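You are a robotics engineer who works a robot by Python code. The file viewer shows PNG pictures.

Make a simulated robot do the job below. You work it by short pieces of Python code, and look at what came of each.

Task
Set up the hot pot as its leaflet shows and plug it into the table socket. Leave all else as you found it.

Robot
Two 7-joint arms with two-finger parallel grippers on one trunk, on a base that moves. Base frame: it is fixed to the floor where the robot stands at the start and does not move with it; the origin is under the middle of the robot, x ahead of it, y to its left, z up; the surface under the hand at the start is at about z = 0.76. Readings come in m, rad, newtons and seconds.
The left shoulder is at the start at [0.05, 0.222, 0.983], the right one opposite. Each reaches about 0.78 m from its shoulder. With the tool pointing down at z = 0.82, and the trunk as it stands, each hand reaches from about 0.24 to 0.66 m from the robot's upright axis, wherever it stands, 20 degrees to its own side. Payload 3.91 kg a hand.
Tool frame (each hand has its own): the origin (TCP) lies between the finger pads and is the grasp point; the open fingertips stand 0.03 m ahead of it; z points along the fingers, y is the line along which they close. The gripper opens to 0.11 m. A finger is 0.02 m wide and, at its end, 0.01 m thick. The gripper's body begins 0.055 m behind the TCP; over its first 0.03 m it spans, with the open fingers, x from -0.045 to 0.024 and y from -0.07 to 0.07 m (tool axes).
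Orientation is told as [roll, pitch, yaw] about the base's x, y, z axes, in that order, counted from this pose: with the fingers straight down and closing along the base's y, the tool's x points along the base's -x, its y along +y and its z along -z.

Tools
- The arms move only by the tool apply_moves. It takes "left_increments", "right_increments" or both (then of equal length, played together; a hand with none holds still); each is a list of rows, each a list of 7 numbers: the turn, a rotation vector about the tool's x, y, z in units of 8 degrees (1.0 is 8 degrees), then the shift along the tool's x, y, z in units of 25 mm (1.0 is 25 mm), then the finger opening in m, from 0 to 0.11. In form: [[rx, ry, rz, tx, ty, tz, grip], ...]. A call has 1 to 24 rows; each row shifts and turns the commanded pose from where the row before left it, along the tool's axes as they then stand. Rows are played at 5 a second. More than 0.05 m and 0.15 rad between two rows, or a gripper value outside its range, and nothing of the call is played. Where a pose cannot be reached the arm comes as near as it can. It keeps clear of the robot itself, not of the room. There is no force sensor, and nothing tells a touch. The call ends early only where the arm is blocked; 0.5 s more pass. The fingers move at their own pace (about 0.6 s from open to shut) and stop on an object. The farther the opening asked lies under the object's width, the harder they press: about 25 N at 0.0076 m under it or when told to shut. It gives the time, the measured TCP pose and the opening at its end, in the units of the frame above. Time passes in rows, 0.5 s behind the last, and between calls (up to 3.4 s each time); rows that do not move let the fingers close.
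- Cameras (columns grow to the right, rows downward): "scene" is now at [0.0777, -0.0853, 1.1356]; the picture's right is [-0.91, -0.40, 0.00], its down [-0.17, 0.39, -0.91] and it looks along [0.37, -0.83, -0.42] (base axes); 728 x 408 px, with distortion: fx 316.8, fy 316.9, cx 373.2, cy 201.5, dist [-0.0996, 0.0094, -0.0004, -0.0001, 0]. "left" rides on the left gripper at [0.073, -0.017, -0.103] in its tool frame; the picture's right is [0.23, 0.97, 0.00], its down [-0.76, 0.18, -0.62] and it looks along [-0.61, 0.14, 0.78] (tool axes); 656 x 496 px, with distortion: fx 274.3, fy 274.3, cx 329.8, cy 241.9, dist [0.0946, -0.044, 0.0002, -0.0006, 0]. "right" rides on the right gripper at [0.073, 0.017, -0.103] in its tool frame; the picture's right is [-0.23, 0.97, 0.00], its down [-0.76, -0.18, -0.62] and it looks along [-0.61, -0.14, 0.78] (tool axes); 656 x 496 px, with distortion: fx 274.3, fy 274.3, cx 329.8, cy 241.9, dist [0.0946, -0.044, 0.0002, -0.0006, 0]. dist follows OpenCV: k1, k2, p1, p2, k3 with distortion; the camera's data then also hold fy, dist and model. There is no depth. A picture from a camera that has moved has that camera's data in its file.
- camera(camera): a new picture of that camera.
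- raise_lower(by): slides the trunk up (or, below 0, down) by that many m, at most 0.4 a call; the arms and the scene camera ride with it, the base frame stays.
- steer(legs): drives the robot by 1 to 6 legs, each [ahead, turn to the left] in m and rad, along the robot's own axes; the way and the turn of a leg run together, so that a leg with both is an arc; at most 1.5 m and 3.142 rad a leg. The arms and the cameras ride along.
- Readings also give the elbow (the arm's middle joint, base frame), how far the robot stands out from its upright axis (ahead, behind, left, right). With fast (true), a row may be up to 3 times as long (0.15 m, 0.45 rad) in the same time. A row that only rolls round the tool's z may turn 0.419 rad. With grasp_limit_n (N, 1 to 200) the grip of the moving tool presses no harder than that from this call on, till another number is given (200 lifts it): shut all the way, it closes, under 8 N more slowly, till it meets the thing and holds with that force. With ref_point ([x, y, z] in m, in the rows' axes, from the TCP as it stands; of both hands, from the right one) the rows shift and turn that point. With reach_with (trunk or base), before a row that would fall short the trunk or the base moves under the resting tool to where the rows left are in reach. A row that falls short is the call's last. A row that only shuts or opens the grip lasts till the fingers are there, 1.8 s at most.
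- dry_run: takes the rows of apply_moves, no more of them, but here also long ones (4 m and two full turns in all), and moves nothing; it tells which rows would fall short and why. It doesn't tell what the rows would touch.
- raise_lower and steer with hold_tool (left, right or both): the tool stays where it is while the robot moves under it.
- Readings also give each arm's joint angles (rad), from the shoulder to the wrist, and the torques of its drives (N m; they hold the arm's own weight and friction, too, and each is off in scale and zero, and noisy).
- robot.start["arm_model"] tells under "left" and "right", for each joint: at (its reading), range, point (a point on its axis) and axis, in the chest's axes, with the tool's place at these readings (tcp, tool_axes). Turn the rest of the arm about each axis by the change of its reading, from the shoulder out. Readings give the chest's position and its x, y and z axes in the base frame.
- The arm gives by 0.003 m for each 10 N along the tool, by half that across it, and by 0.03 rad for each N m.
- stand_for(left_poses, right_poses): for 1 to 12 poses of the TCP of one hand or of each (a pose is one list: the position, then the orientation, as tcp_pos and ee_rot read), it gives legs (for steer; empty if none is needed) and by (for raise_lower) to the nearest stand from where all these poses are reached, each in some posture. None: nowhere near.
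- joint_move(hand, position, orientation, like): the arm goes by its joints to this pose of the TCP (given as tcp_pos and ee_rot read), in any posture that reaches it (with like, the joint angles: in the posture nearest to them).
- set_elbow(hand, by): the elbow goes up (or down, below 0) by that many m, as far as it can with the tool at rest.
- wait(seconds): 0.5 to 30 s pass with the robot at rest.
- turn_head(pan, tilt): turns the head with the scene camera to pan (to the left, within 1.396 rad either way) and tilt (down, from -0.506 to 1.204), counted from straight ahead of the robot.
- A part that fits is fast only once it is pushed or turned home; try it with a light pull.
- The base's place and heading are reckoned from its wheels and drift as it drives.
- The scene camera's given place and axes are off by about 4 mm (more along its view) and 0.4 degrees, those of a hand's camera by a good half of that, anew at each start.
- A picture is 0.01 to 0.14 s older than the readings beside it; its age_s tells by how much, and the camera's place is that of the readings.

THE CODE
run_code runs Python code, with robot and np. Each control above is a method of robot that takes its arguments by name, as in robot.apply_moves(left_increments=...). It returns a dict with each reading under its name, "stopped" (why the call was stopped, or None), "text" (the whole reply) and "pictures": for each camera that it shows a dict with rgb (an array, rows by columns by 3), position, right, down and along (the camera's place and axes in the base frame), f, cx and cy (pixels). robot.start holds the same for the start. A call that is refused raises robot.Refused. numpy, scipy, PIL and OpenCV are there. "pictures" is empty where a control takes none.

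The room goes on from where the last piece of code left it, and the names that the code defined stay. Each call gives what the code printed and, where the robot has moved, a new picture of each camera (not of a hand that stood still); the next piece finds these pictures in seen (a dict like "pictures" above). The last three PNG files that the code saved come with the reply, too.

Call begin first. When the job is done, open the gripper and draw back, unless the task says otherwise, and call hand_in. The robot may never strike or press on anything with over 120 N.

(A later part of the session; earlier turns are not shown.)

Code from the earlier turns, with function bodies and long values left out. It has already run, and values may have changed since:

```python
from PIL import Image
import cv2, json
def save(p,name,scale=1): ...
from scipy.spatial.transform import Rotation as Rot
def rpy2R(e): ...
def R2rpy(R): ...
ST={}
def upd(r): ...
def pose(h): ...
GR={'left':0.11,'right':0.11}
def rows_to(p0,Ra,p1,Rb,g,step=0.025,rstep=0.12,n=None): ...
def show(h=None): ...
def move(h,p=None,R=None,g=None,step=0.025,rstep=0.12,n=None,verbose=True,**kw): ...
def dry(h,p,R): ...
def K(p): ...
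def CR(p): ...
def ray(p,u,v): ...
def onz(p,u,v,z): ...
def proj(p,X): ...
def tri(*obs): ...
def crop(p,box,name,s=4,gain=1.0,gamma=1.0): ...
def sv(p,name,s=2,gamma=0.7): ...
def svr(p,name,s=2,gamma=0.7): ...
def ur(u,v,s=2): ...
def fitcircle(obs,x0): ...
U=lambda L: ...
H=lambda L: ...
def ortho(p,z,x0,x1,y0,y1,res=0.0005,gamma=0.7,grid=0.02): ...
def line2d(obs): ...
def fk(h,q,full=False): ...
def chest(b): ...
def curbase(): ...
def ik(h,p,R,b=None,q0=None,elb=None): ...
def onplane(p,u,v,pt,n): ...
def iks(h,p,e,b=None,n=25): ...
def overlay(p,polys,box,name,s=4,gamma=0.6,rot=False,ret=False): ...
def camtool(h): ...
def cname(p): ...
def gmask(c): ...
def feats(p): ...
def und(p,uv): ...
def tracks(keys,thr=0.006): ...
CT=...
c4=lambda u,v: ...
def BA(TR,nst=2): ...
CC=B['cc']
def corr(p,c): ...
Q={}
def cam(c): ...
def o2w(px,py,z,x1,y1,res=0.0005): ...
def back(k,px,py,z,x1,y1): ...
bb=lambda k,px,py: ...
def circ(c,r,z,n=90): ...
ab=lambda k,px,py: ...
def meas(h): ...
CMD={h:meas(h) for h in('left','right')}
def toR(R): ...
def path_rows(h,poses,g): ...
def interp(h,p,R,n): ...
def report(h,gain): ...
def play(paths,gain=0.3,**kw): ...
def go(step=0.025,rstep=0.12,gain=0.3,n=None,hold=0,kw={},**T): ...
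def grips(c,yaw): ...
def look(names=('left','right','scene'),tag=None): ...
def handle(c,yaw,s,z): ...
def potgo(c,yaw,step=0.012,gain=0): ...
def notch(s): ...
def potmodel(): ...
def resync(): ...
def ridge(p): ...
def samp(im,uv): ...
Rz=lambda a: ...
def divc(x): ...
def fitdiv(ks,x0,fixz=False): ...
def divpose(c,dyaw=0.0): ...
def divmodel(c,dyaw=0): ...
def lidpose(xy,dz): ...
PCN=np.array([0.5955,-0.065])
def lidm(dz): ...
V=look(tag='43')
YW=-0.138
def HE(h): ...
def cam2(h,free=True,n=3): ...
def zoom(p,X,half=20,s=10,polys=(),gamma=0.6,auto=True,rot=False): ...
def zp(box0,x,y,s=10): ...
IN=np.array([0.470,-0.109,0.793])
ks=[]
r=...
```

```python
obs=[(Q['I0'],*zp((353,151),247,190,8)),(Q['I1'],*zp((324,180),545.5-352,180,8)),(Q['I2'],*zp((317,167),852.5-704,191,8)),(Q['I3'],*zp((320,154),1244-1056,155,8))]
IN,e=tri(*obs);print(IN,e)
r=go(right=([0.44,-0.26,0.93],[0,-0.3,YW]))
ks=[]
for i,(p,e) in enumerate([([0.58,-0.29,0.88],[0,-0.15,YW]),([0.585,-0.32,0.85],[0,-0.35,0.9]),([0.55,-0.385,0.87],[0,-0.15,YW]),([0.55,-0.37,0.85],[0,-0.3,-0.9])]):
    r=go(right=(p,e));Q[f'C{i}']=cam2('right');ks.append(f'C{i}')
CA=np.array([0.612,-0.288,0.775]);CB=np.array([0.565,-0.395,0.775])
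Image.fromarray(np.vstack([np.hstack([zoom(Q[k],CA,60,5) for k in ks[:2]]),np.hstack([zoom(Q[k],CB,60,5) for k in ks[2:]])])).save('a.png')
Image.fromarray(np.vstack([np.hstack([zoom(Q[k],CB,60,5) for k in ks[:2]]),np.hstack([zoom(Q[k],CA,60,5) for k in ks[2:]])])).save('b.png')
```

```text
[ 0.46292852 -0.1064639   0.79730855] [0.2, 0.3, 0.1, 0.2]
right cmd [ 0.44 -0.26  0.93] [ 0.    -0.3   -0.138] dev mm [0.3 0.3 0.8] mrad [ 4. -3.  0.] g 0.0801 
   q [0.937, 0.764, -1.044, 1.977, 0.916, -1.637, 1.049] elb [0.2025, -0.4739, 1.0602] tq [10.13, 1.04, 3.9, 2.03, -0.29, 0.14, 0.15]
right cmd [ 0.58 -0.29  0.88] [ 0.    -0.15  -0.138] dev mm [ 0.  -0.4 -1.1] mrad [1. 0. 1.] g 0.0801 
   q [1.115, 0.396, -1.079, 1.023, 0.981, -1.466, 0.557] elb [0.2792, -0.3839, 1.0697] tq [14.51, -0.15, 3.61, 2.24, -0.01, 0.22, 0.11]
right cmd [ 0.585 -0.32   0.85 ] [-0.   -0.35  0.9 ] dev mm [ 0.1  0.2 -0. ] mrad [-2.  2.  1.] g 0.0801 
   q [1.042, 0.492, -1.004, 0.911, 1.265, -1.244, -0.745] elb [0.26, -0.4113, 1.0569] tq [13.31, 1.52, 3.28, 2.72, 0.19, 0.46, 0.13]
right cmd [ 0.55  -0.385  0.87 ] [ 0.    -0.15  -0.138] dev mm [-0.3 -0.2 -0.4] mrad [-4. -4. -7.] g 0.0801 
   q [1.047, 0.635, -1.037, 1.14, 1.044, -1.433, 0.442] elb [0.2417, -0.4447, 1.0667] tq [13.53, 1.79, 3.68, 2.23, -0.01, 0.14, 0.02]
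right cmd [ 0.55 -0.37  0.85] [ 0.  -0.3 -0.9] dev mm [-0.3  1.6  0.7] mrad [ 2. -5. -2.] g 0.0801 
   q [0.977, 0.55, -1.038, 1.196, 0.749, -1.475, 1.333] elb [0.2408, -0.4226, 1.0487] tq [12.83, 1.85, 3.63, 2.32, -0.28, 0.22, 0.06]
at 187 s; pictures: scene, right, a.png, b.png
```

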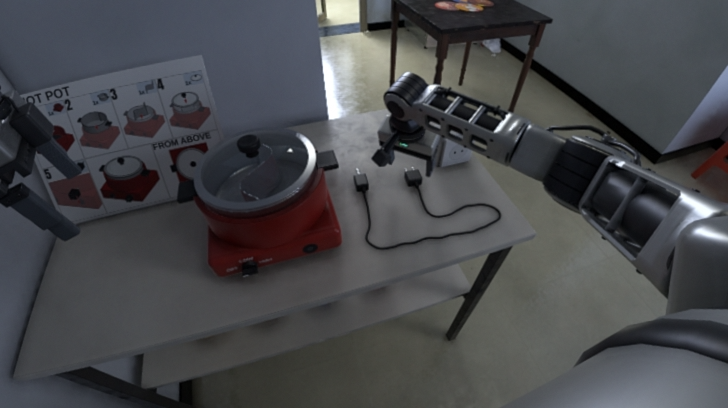

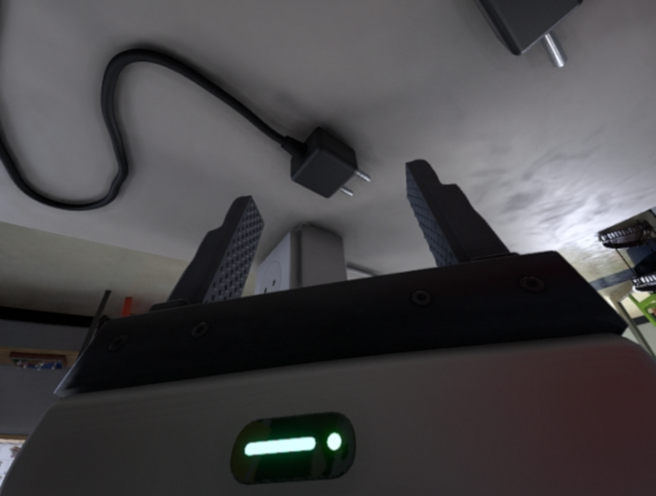

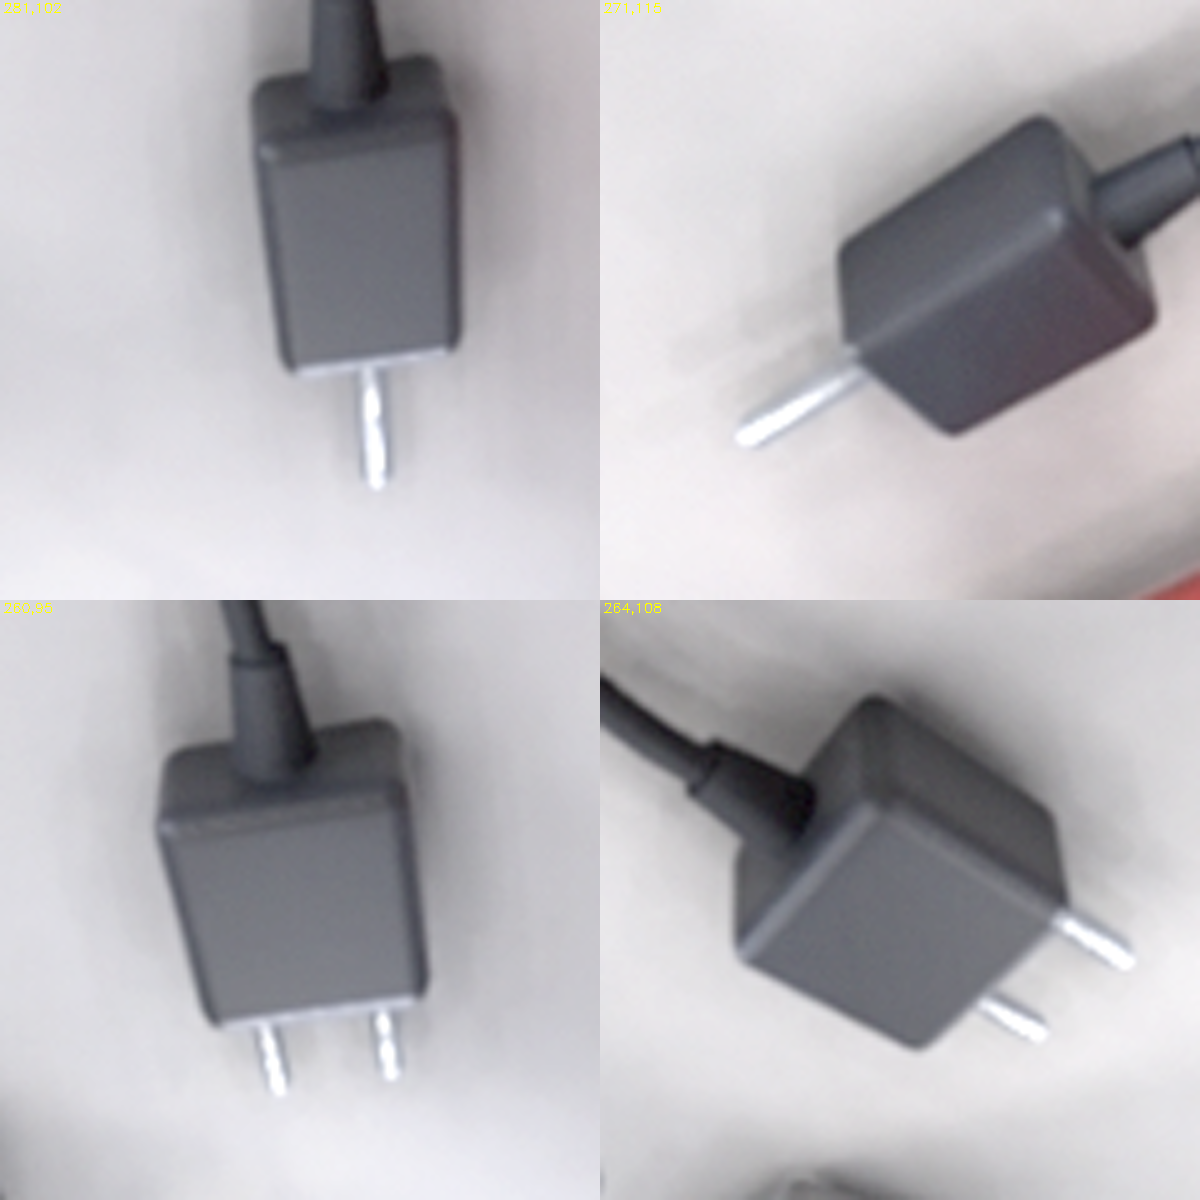

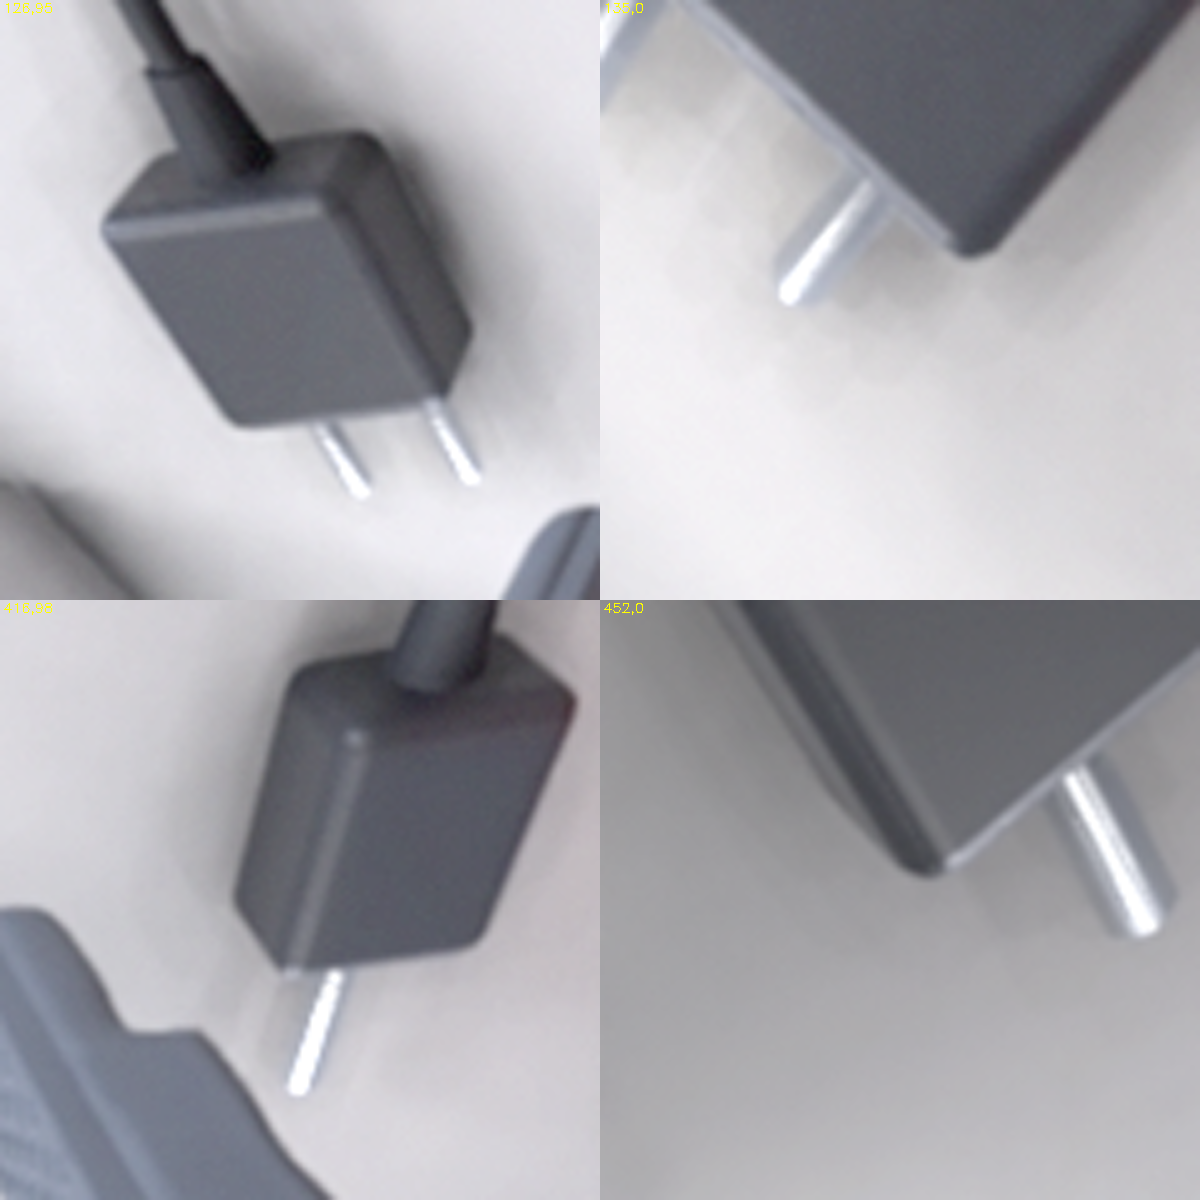

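```python
def zbox(p,X,half):
    u,v=np.round(proj(p,X)[0]).astype(int);h,w=p['rgb'].shape[:2];return (int(np.clip(u,half,w-half))-half,int(np.clip(v,half,h-half))-half)
def zo(k,X,x,y,half=60,s=5): 
    n=2*half*s;return (Q[k],*zp(zbox(Q[k],X,half),x%n,y%n,s))
tipA,e=tri(zo('C0',CA,377,490),zo('C1',CA,739,440),zo('C2',CA,297,1093),zo('C3',CA,1148,930));print('tipA',tipA,e)
tipB1,e=tri(zo('C2',CB,280,1095),zo('C3',CB,1046,1036),zo('C0',CB,364,496));print('tipB right',tipB1,e)
tipB2,e=tri(zo('C2',CB,392,1080),zo('C3',CB,1133,965),zo('C0',CB,474,484));print('tipB left',tipB2,e)
print('A top corners')
for o in[(zo('C0',CA,256,152),zo('C1',CA,1060,208),zo('C2',CA,352,735)),(zo('C0',CA,459,120),zo('C1',CA,1162,315),zo('C2',CA,580,703)),(zo('C0',CA,287,379),zo('C1',CA,846,352),zo('C2',CA,283,978)),(zo('C0',CA,463,353),zo('C1',CA,952,441),zo('C2',CA,482,946))]:print(tri(*o))
print('B top corners')
for o in[(zo('C2',CB,156,828),zo('C3',CB,730,955),zo('C0',CB,98,228)),(zo('C2',CB,405,792),zo('C3',CB,875,803),zo('C0',CB,327,203)),(zo('C2',CB,209,1030),zo('C3',CB,921,1055),zo('C0',CB,235,431)),(zo('C2',CB,430,1000),zo('C3',CB,1070,905),zo('C0',CB,445,401))]:print(tri(*o))
print('A bottom rear right',tri(zo('C0',CA,252,82),zo('C1',CA,1042,110),zo('C2',CA,294,668)))
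```

```text
tipA [ 0.65454353 -0.28756952  0.7714653 ] [0.7, 0.4, 0.8, 0.1]
tipB right [ 0.59810619 -0.4123104   0.77264453] [0.1, 0.3, 0.3]
tipB left [ 0.60237357 -0.3937039   0.7729455 ] [0.4, 0.4, 0.1]
A top corners
(array([ 0.58354725, -0.28552144,  0.78112454]), [0.4, 0.6, 0.6])
(array([ 0.5901778 , -0.25809427,  0.78001214]), [0.4, 1.3, 1.0])
(array([ 0.6191717 , -0.29345502,  0.7823826 ]), [0.4, 0.2, 0.4])
(array([ 0.62632303, -0.26606363,  0.7807013 ]), [0.4, 0.3, 0.6])
B top corners
(array([ 0.54408941, -0.40741606,  0.7819546 ]), [0.3, 0.3, 0.0])
(array([ 0.55048237, -0.37424447,  0.78587145]), [0.3, 0.2, 0.1])
(array([ 0.57628306, -0.41472956,  0.78209765]), [0.3, 0.3, 0.1])
(array([ 0.58278425, -0.38133162,  0.78263469]), [0.4, 0.4, 0.3])
A bottom rear right (array([ 0.58333114, -0.28523599,  0.76096837]), [0.2, 0.3, 0.3])
at 187 s; pictures: none, as the robot has not moved
```

```python
def Rz3(a):return Rot.from_euler('z',a).as_matrix()
def boxm(c,R,l,w,h,pins):
    V_=lambda a,b,cc:np.array(c)+R@np.array([a,b,cc])
    top=[V_(a*l/2,b*w/2,h/2) for a,b in[(1,1),(1,-1),(-1,-1),(-1,1),(1,1)]]
    rear=[V_(-l/2,b*w/2,cc*h/2) for b,cc in[(1,1),(1,-1),(-1,-1),(-1,1)]]
    return [top,rear]+[[V_(l/2,y,0),V_(t,y,0)] for y,t in pins]
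cA=np.array([0.6048,-0.2758,0.7712]);yA=np.radians(-13.0)
MA=lambda c,R:boxm(c,R,0.037,0.028,0.022,[(0,0.051)])
TH=0.45
RA=rpy2R([0,-TH,yA]);pA=cA-0.025*RA[:,2]
r=go(right=([0.57,-0.30,0.87],RA,0.05))
r=go(right=(pA+[0,0,0.035],RA,0.05),step=0.015)
p=cam2('right');Q['C4']=p
Image.fromarray(zoom(p,cA,90,5,MA(cA,Rz3(yA)))).save('a.png')
```

```text
right cmd [ 0.57 -0.3   0.87] [ 0.    -0.45  -0.227] dev mm [-0.1  0.7  1.7] mrad [-0. -4. -2.] g 0.0503 
   q [0.997, 0.578, -1.14, 1.388, 0.744, -1.269, 0.888] elb [0.2424, -0.4312, 1.0523] tq [12.83, 0.61, 4.21, 2.5, -0.34, 0.45, 0.07]
right cmd [ 0.5942 -0.2734  0.8287] [ 0.    -0.45  -0.227] dev mm [ 0.  -1.2  0.4] mrad [ 3. -1.  3.] g 0.0503 
   q [0.983, 0.422, -1.164, 1.155, 0.698, -1.162, 0.857] elb [0.2592, -0.3908, 1.0396] tq [12.67, -0.69, 3.46, 2.59, -0.06, 0.59, 0.11]
at 189 s; pictures: scene, right, a.png
```

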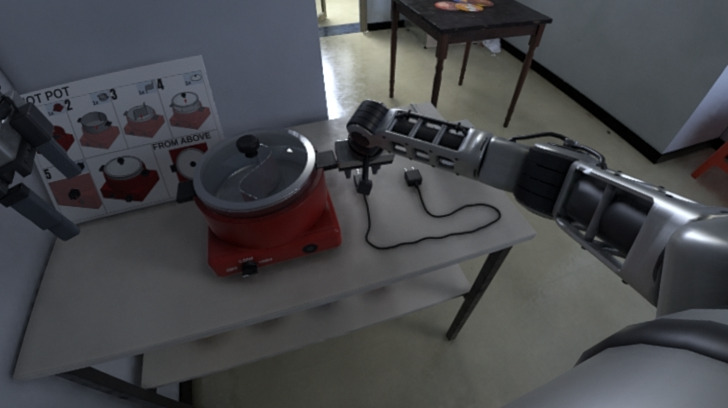

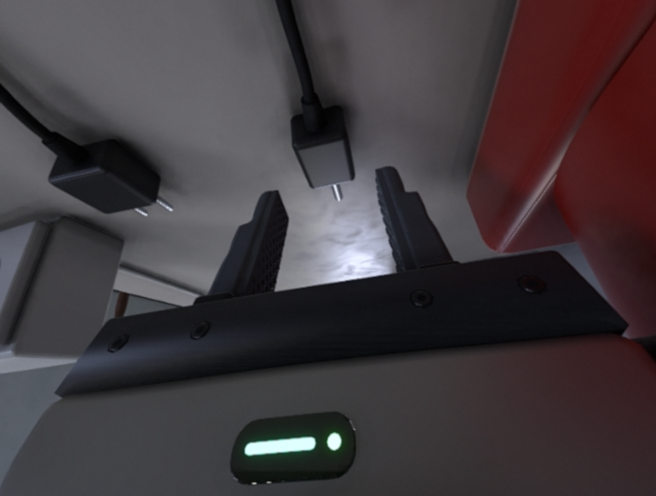

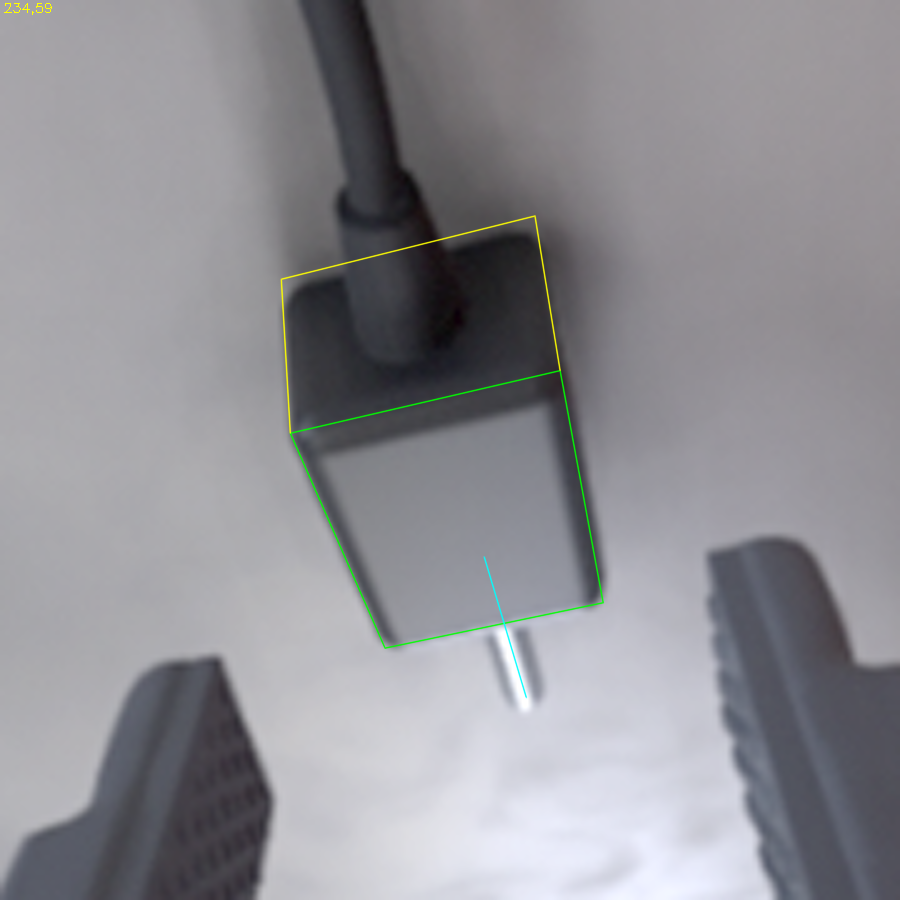

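```python
s=cam('scene');Q['S44']=s
t,R=CMD['right']
a,Ra=HE('right');pp=dict(Q['C4']);pp['position']=a;pp['right'],pp['down'],pp['along']=Ra.T
for u,v in[(553,251),(105,318),(627,328),(56,393)]:print(np.round(onplane(pp,u,v,[0.024,0,0],[1,0,0]),4))
Image.fromarray(np.hstack([overlay(Q['S43'],[],(290,90,410,210),'',6,ret=True),overlay(s,[],(290,90,410,210),'',6,ret=True)])).save('a.png')
print(onz(Q['S43'],678/2,337/2,0.899),onz(Q['S43'],667/2,305/2,0.899))
```

```text
[ 0.024   0.0539 -0.0574]
[ 0.024  -0.0543 -0.0565]
[ 0.024   0.0539 -0.0759]
[ 0.024  -0.0523 -0.0755]
[ 0.54669308 -0.20804685  0.899     ] [ 0.5955508  -0.21555445  0.899     ]
at 189 s; pictures: a.png
```

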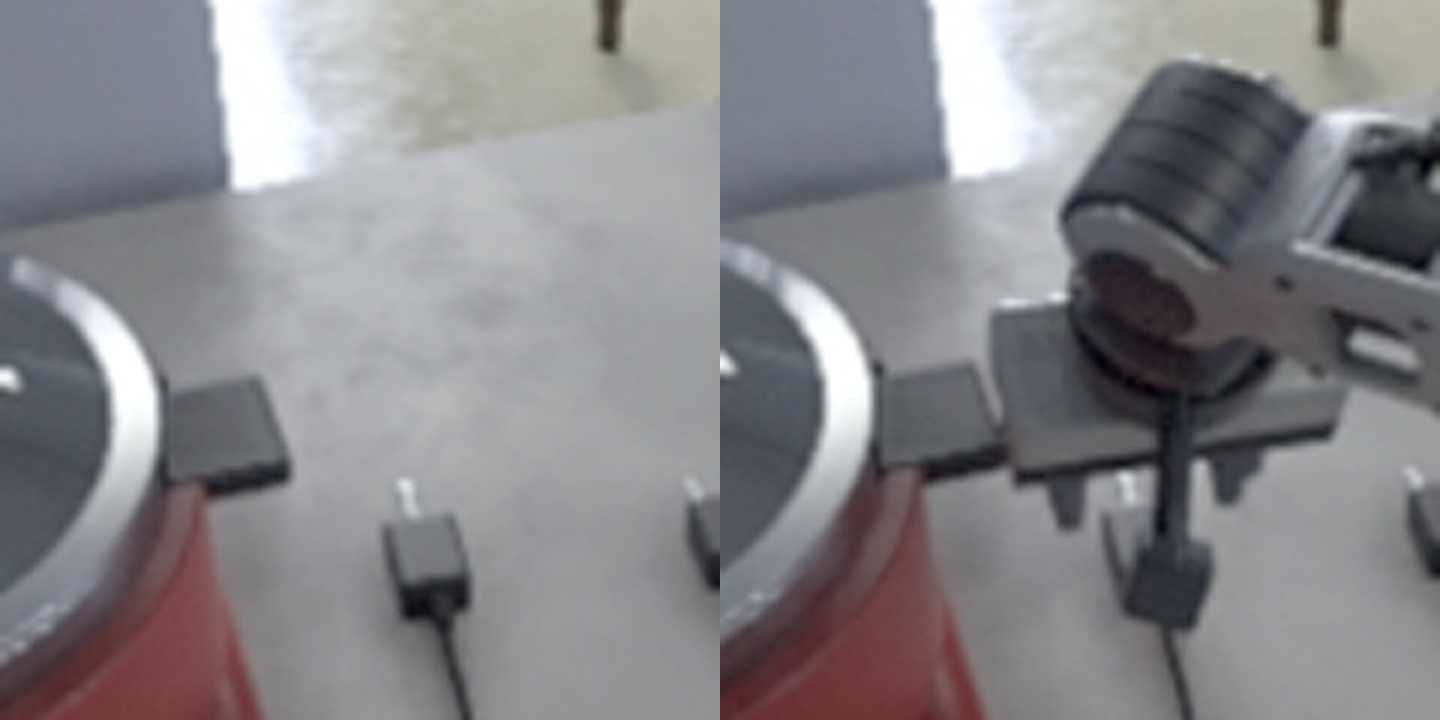

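```python
off=-0.010*RA[:,1]
r=go(right=(pA+off+[0,0,0.035],RA,0.062),step=0.005,gain=0.2)
r=go(right=(pA+off+[0,0,0.0005],RA,0.062),step=0.007,gain=0.2)
p=cam2('right');Q['C5']=p
for g in(0.054,0.047,0.040,0.034,0.029):
    GR['right']=g;r=upd(robot.apply_moves(right_increments=[[0,0,0,0,0,0,g]]))
r=go(right=(None,None,0.0),hold=3,gain=0)
p2=cam2('right');Q['C6']=p2
Image.fromarray(np.hstack([zoom(p,cA,70,5,MA(cA,Rz3(yA))),zoom(p2,cA+off,70,5,MA(cA+off,Rz3(yA)))])).save('a.png')
```

```text
right cmd [ 0.592  -0.2831  0.8287] [ 0.    -0.45  -0.227] dev mm [-1.1 -0.4  1.1] mrad [ 4. -2.  3.] g 0.0621 
   q [0.976, 0.449, -1.157, 1.173, 0.705, -1.157, 0.846] elb [0.2578, -0.3987, 1.0343] tq [13.02, -0.06, 3.83, 2.42, -0.16, 0.47, 0.06]
right cmd [ 0.592  -0.2831  0.7942] [ 0.    -0.45  -0.227] dev mm [-1.1 -0.  -0.4] mrad [3. 1. 4.] g 0.0621 
   q [0.934, 0.405, -1.166, 1.072, 0.675, -1.072, 0.831] elb [0.2544, -0.3848, 1.0271] tq [13.42, 0.0, 3.59, 2.51, -0.2, 0.36, 0.11]
right cmd [ 0.5917 -0.2831  0.7941] [ 0.001 -0.45  -0.226] dev mm [-0.8  0.2 -0.4] mrad [-4.  4.  2.] g 0.0291 
   q [0.937, 0.4, -1.169, 1.066, 0.672, -1.079, 0.833] elb [0.2596, -0.3851, 1.0248] tq [12.88, 0.36, 3.52, 2.42, -0.24, 0.36, 0.08]
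at 196 s; pictures: scene, right, a.png
```

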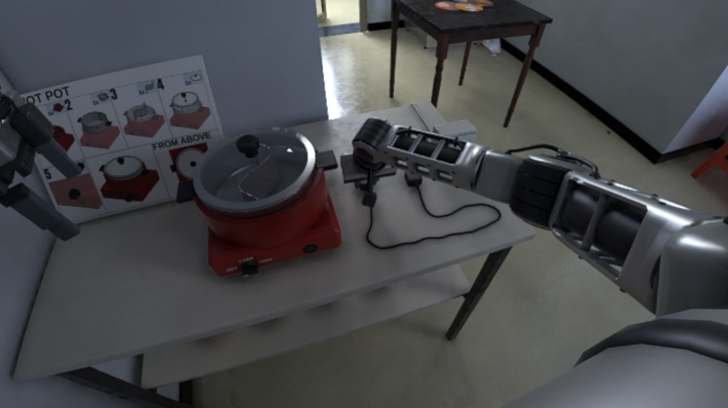

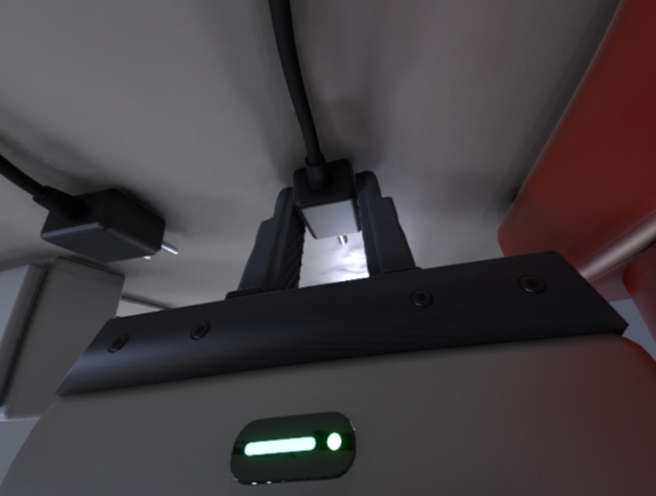

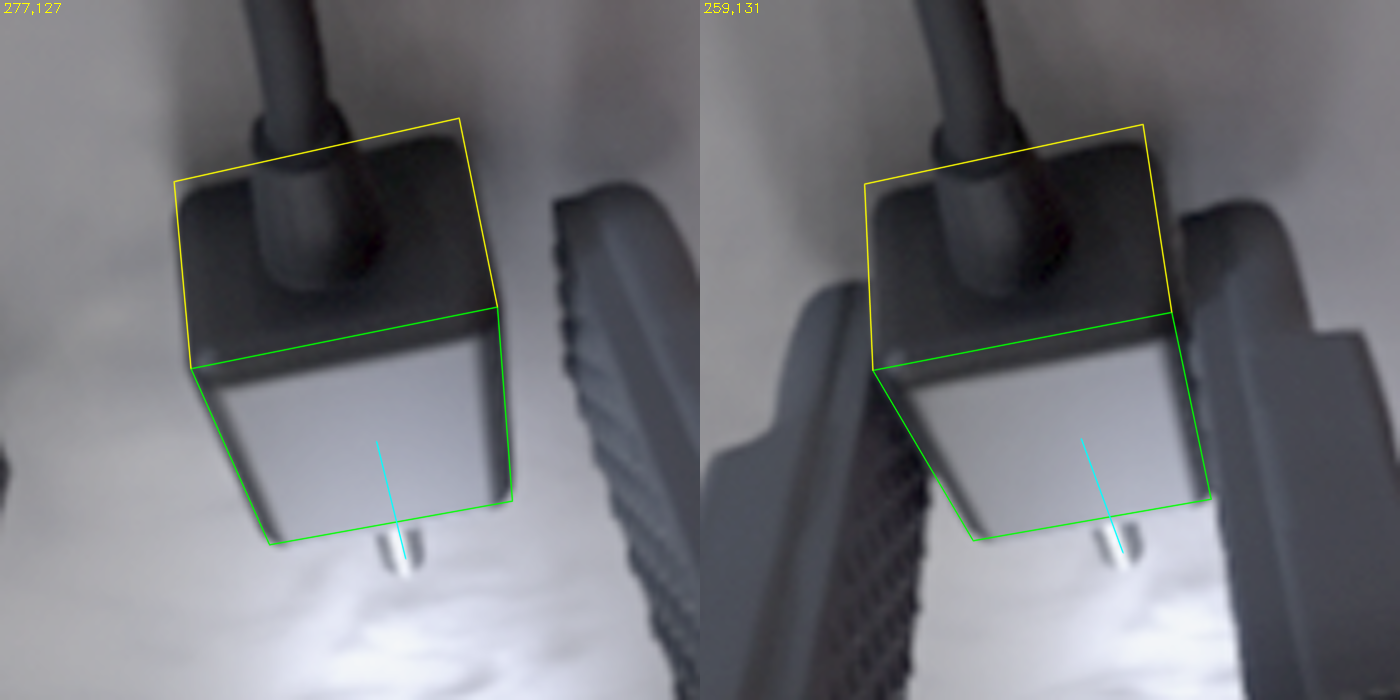

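```python
t6,R6=Q['C6']['tool']
tipw=cA+off+Rz3(yA)@[0.052,0.0005,0.0002]
TIP=R6.T@(tipw-t6);RPL=R6.T@Rz3(yA);print(TIP,np.round(RPL,3))
def plugpose(tip,yaw,pitch=0,roll=0):
    R=Rot.from_euler('xyz',[roll,pitch,yaw]).as_matrix()@RPL.T;return (np.array(tip)-R@TIP,R)
r=go(right=([0.578,-0.282,0.835],RA),step=0.01,gain=0.2)
r=go(right=([0.48,-0.262,0.86],RA),step=0.012,gain=0.2)
s=cam('scene');sv(s,'a.png')
r=go(right=([0.385,-0.185,0.86],[0,-TH,YW]),step=0.012,gain=0.2)
AX=Rz3(YW)@[1,0,0];AY=Rz3(YW)@[0,1,0]
r=go(right=plugpose(IN-0.02*AX+[0,0,0.02],YW),step=0.012,gain=0.2)
```

```text
[-0.04778337  0.00011079  0.04767229] [[-0.902 -0.004 -0.432]
 [-0.003  1.    -0.004]
 [ 0.432 -0.002 -0.902]]
right cmd [ 0.578 -0.282  0.835] [ 0.    -0.45  -0.227] dev mm [-0.5 -0.1 -0.4] mrad [-3.  4.  4.] g 0.0291 
   q [0.974, 0.492, -1.175, 1.272, 0.703, -1.203, 0.895] elb [0.2512, -0.4097, 1.0378] tq [13.56, 0.69, 3.95, 2.38, -0.25, 0.31, 0.13]
right cmd [ 0.48  -0.262  0.86 ] [ 0.    -0.45  -0.227] dev mm [ 0.3 -0.6 -0.1] mrad [-3.  1. -4.] g 0.0291 
   q [0.869, 0.695, -1.183, 1.799, 0.632, -1.405, 1.154] elb [0.2071, -0.459, 1.0362] tq [10.91, 0.86, 4.27, 2.19, -0.33, 0.22, 0.1]
right cmd [ 0.385 -0.185  0.86 ] [ 0.    -0.45  -0.138] dev mm [ 0.9  0.9 -0.5] mrad [ 2.  5. -3.] g 0.0291 
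   q [0.778, 0.635, -1.286, 2.117, 0.487, -1.6, 1.356] elb [0.1975, -0.4388, 1.0086] tq [8.39, -0.2, 3.39, 2.9, -0.39, 0.22, 0.1]
right cmd [ 0.38   -0.0952  0.8396] [-0.004 -0.447 -0.133] dev mm [ 0.3 -1.   0.2] mrad [ 4.  2. -6.] g 0.0291 
   q [0.766, 0.339, -1.377, 1.95, 0.379, -1.689, 1.45] elb [0.2242, -0.3614, 0.9784] tq [8.22, -3.04, 3.1, 2.96, -0.47, 0.24, 0.12]
at 204 s; pictures: scene, right, a.png
```

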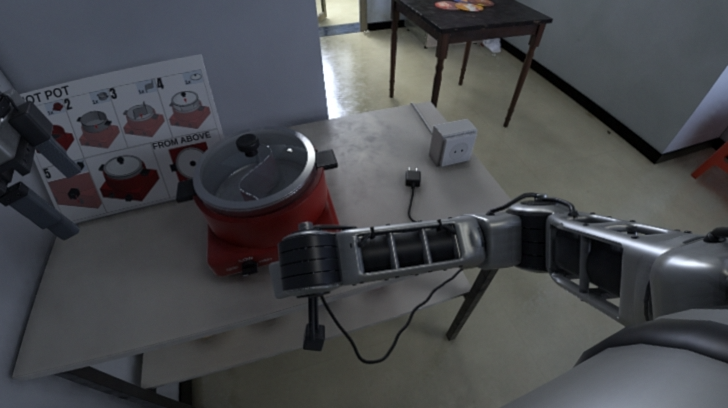

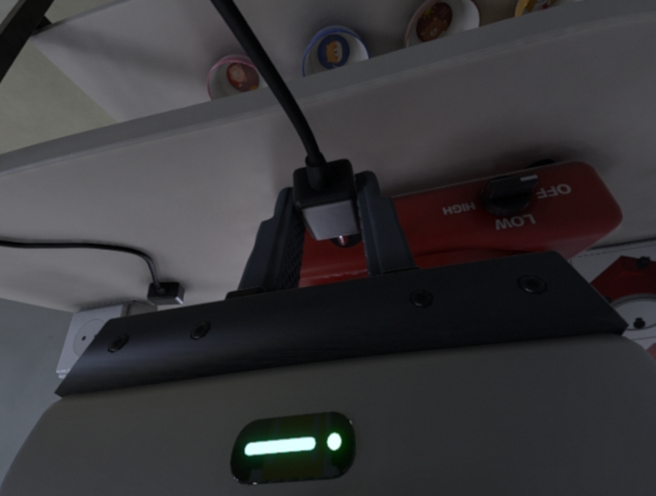

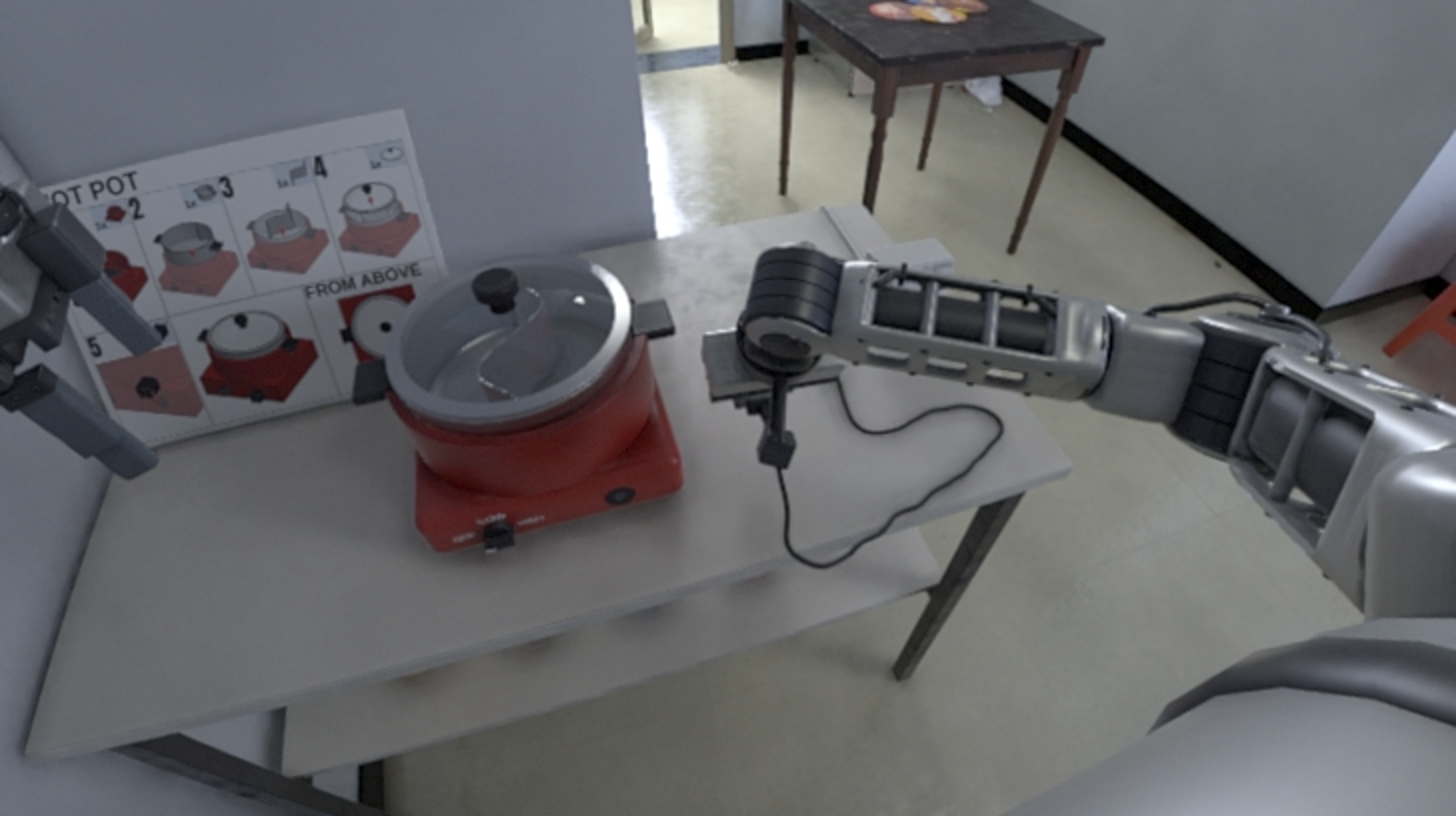

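```python
pa=cam2('right');Q['C7']=pa
r=go(right=plugpose(IN-0.018*AX,YW),step=0.007,gain=0.3)
r=go(right=plugpose(IN-0.005*AX,YW),step=0.005,gain=0.3)
p=cam2('right');Q['C8']=p
def vcirc(c,r,yaw=YW,n=40):
    a=np.linspace(0,2*np.pi,n);return np.array(c)+r*(np.outer(np.cos(a),Rz3(yaw)[:,1])+np.outer(np.sin(a),[0,0,1]))
def plugm(p,M,L):
    t,R=p['tool'];Rp=R@RPL;return M(t+R@TIP-Rp[:,0]*L,Rp)
def tipw_(p): t,R=p['tool'];return t+R@TIP
Image.fromarray(np.hstack([zoom(Q['C6'],tipw_(Q['C6']),30,8,[[tipw_(Q['C6'])]]),zoom(pa,tipw_(pa),30,8,[[tipw_(pa)],vcirc(IN,0.014)]),zoom(p,tipw_(p),30,8,[[tipw_(p)],vcirc(IN,0.014),vcirc(IN,0.0045)])])).save('a.png')
Image.fromarray(zoom(p,tipw_(p),30,16)).save('b.png')
```

```text
right cmd [ 0.382  -0.0954  0.8196] [-0.004 -0.447 -0.133] dev mm [ 0.5  0.3 -0.2] mrad [ 4.  2. -5.] g 0.0291 
   q [0.74, 0.337, -1.395, 1.901, 0.347, -1.634, 1.447] elb [0.223, -0.3638, 0.9728] tq [8.72, -2.79, 3.56, 3.23, -0.46, 0.27, 0.11]
right cmd [ 0.3949 -0.0972  0.8196] [-0.004 -0.447 -0.133] dev mm [0.1 1.  1.3] mrad [-1.  0. -3.] g 0.0291 
   q [0.756, 0.328, -1.382, 1.862, 0.361, -1.616, 1.421] elb [0.228, -0.3584, 0.9743] tq [9.02, -3.28, 3.35, 2.89, -0.49, 0.31, 0.06]
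at 206 s; pictures: scene, right, a.png, b.png
```

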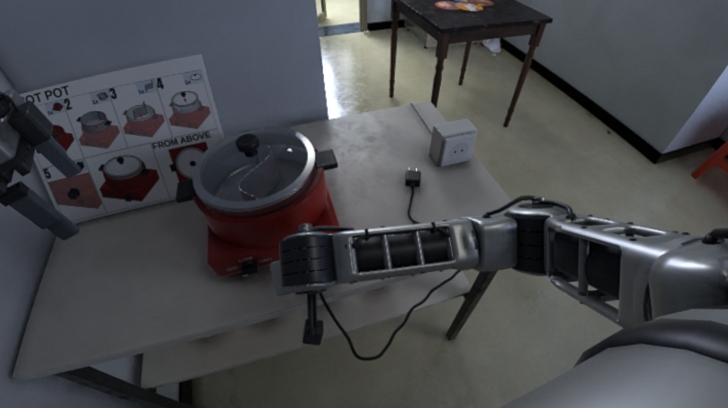

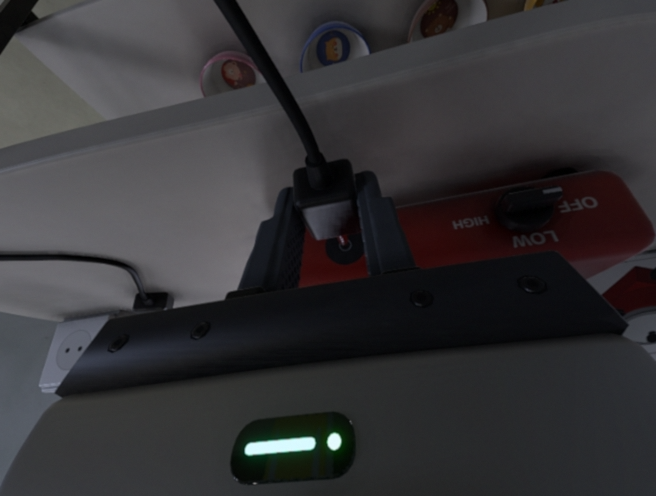

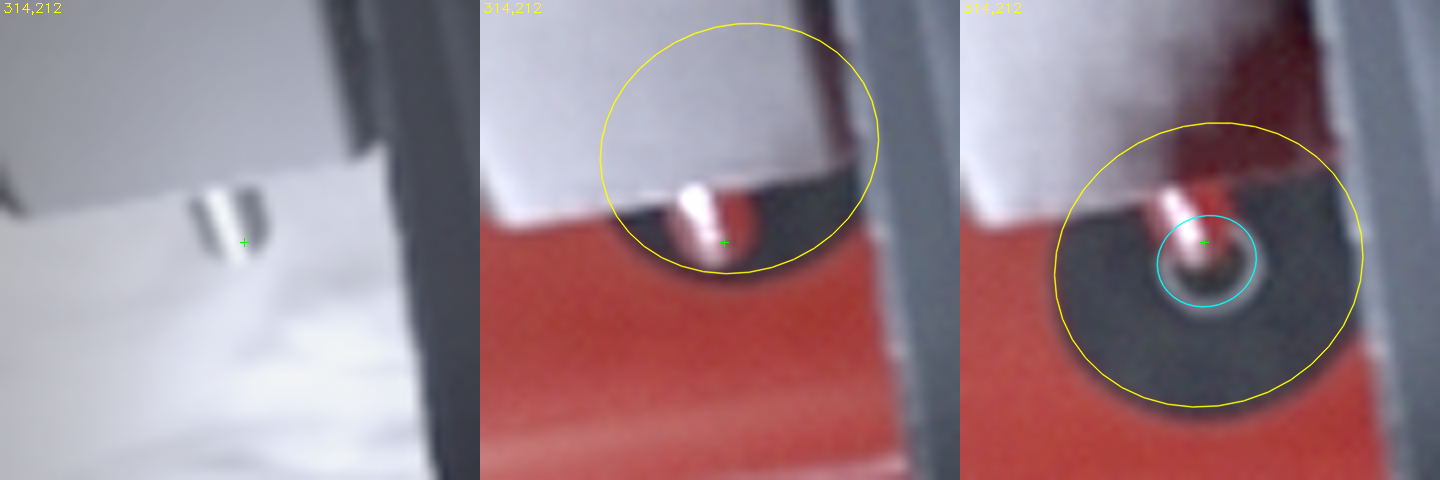

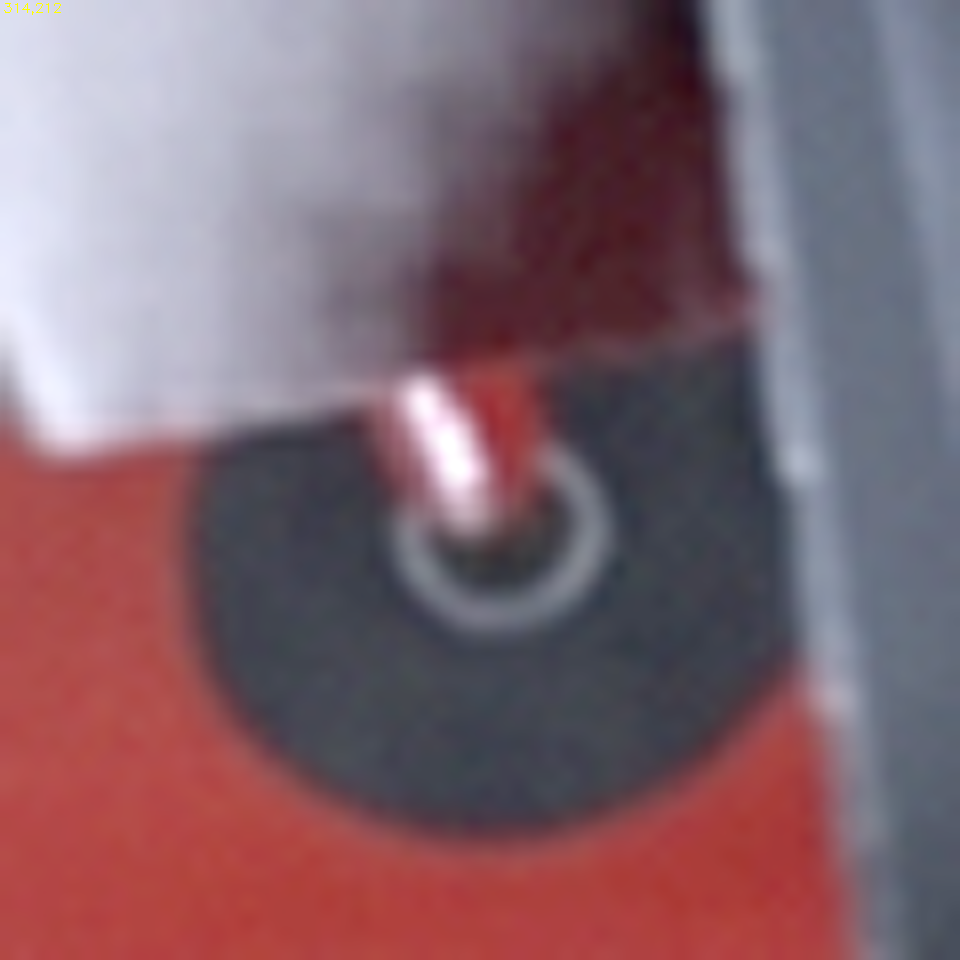

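```python
CORR=0.001*AY+[0,0,0.0006]
r=go(right=plugpose(IN-0.0005*AX+CORR,YW),n=3,gain=0)
p=cam2('right');Q['C9']=p
Image.fromarray(zoom(p,tipw_(p),30,16)).save('b.png')
```

```text
right cmd [ 0.3994 -0.0969  0.8202] [-0.004 -0.447 -0.133] dev mm [ 0.1  0.6 -0.8] mrad [-1.  0. -2.] g 0.0291 
   q [0.759, 0.326, -1.377, 1.847, 0.365, -1.606, 1.41] elb [0.2282, -0.3599, 0.9771] tq [9.2, -2.85, 3.61, 3.52, -0.43, 0.09, 0.05]
at 207 s; pictures: scene, right, b.png
```

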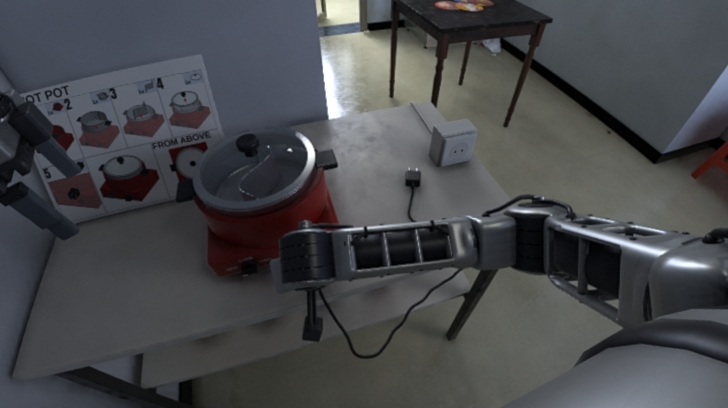

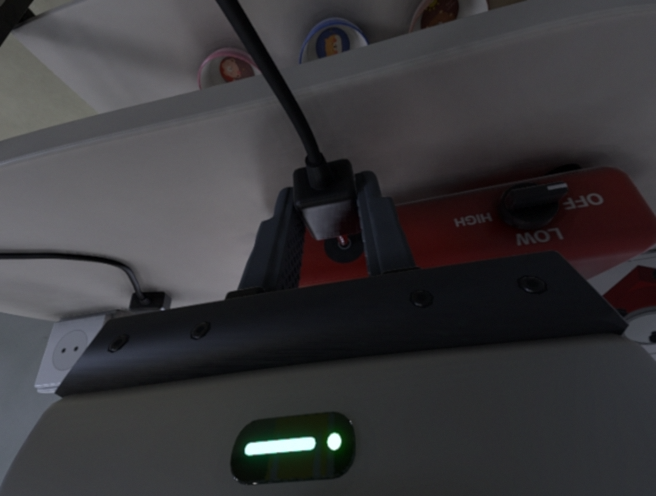

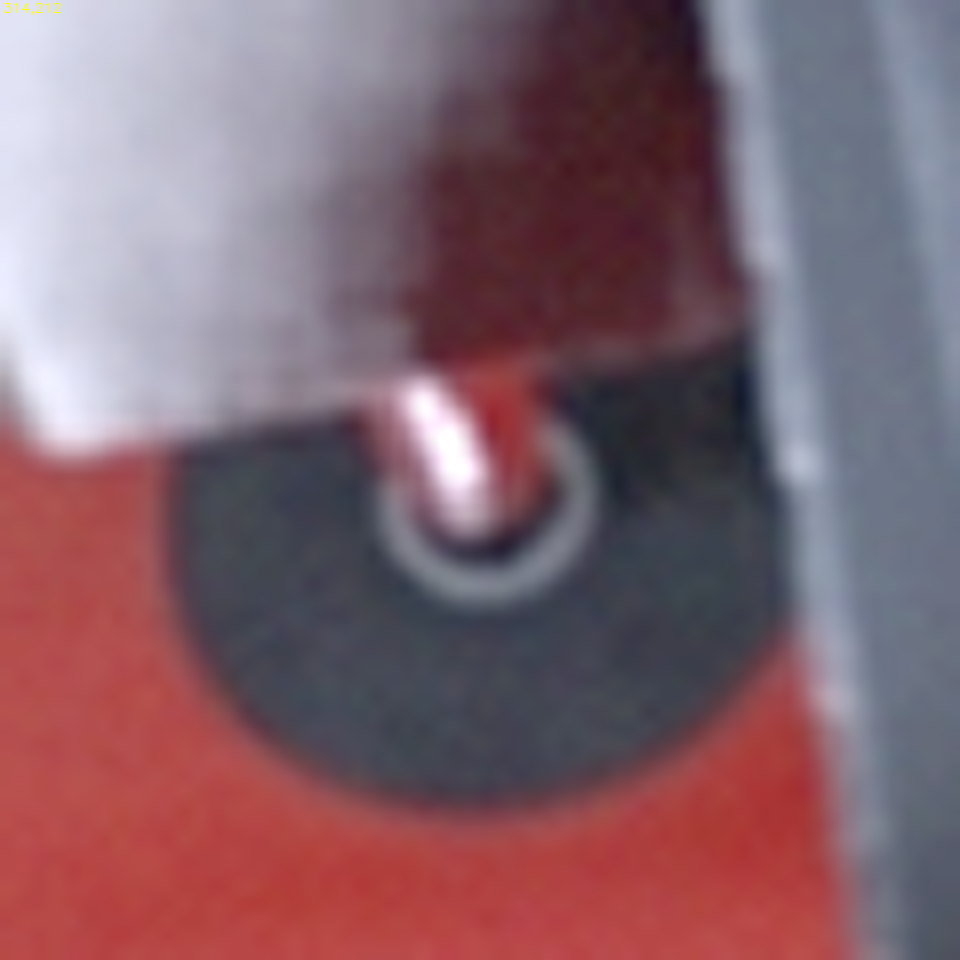

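```python
CORR=0.0014*AY+[0,0,0.0012]
def devax(h='right'):
    e=meas(h)[0]-CMD[h][0];return np.round(np.array([e@AX,e@AY,e[2]])*1000,1)
for d in(0.002,0.006,0.011):
    r=go(right=plugpose(IN+d*AX+CORR,YW),n=2,gain=0);print(d,devax())
    if r['stopped'] or devax()[0]<-2.2:break
p=cam2('right',False);Q['C10']=p
Image.fromarray(zoom(p,tipw_(p),45,10)).save('b.png')
```

```text
right cmd [ 0.402  -0.0968  0.8208] [-0.004 -0.447 -0.133] dev mm [-0.3  0.4 -0.4] mrad [-1.  1. -3.] g 0.0291 
   q [0.763, 0.323, -1.374, 1.84, 0.37, -1.604, 1.407] elb [0.2284, -0.3574, 0.9772] tq [9.64, -3.21, 3.85, 2.8, -0.4, 0.28, 0.08]
0.002 [-0.3  0.3 -0.4]
right cmd [ 0.4059 -0.0974  0.8208] [-0.004 -0.447 -0.133] dev mm [-0.5 -0.4  0.2] mrad [-2.  4. -4.] g 0.0291 
   q [0.766, 0.323, -1.367, 1.829, 0.377, -1.6, 1.398] elb [0.227, -0.3556, 0.9771] tq [10.28, -2.02, 4.07, 2.76, -0.82, 0.47, 0.05]
0.006 [-0.5 -0.5  0.2]
right cmd [ 0.4109 -0.098   0.8208] [-0.004 -0.447 -0.133] dev mm [-0.4 -0.3 -1.1] mrad [-1.  5. -6.] g 0.0291 
   q [0.771, 0.319, -1.361, 1.81, 0.382, -1.59, 1.389] elb [0.2339, -0.3586, 0.9801] tq [11.05, -4.04, 3.96, 3.41, -0.88, 0.56, 0.03]
0.011 [-0.3 -0.3 -1.1]
at 209 s; pictures: scene, right, b.png
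```

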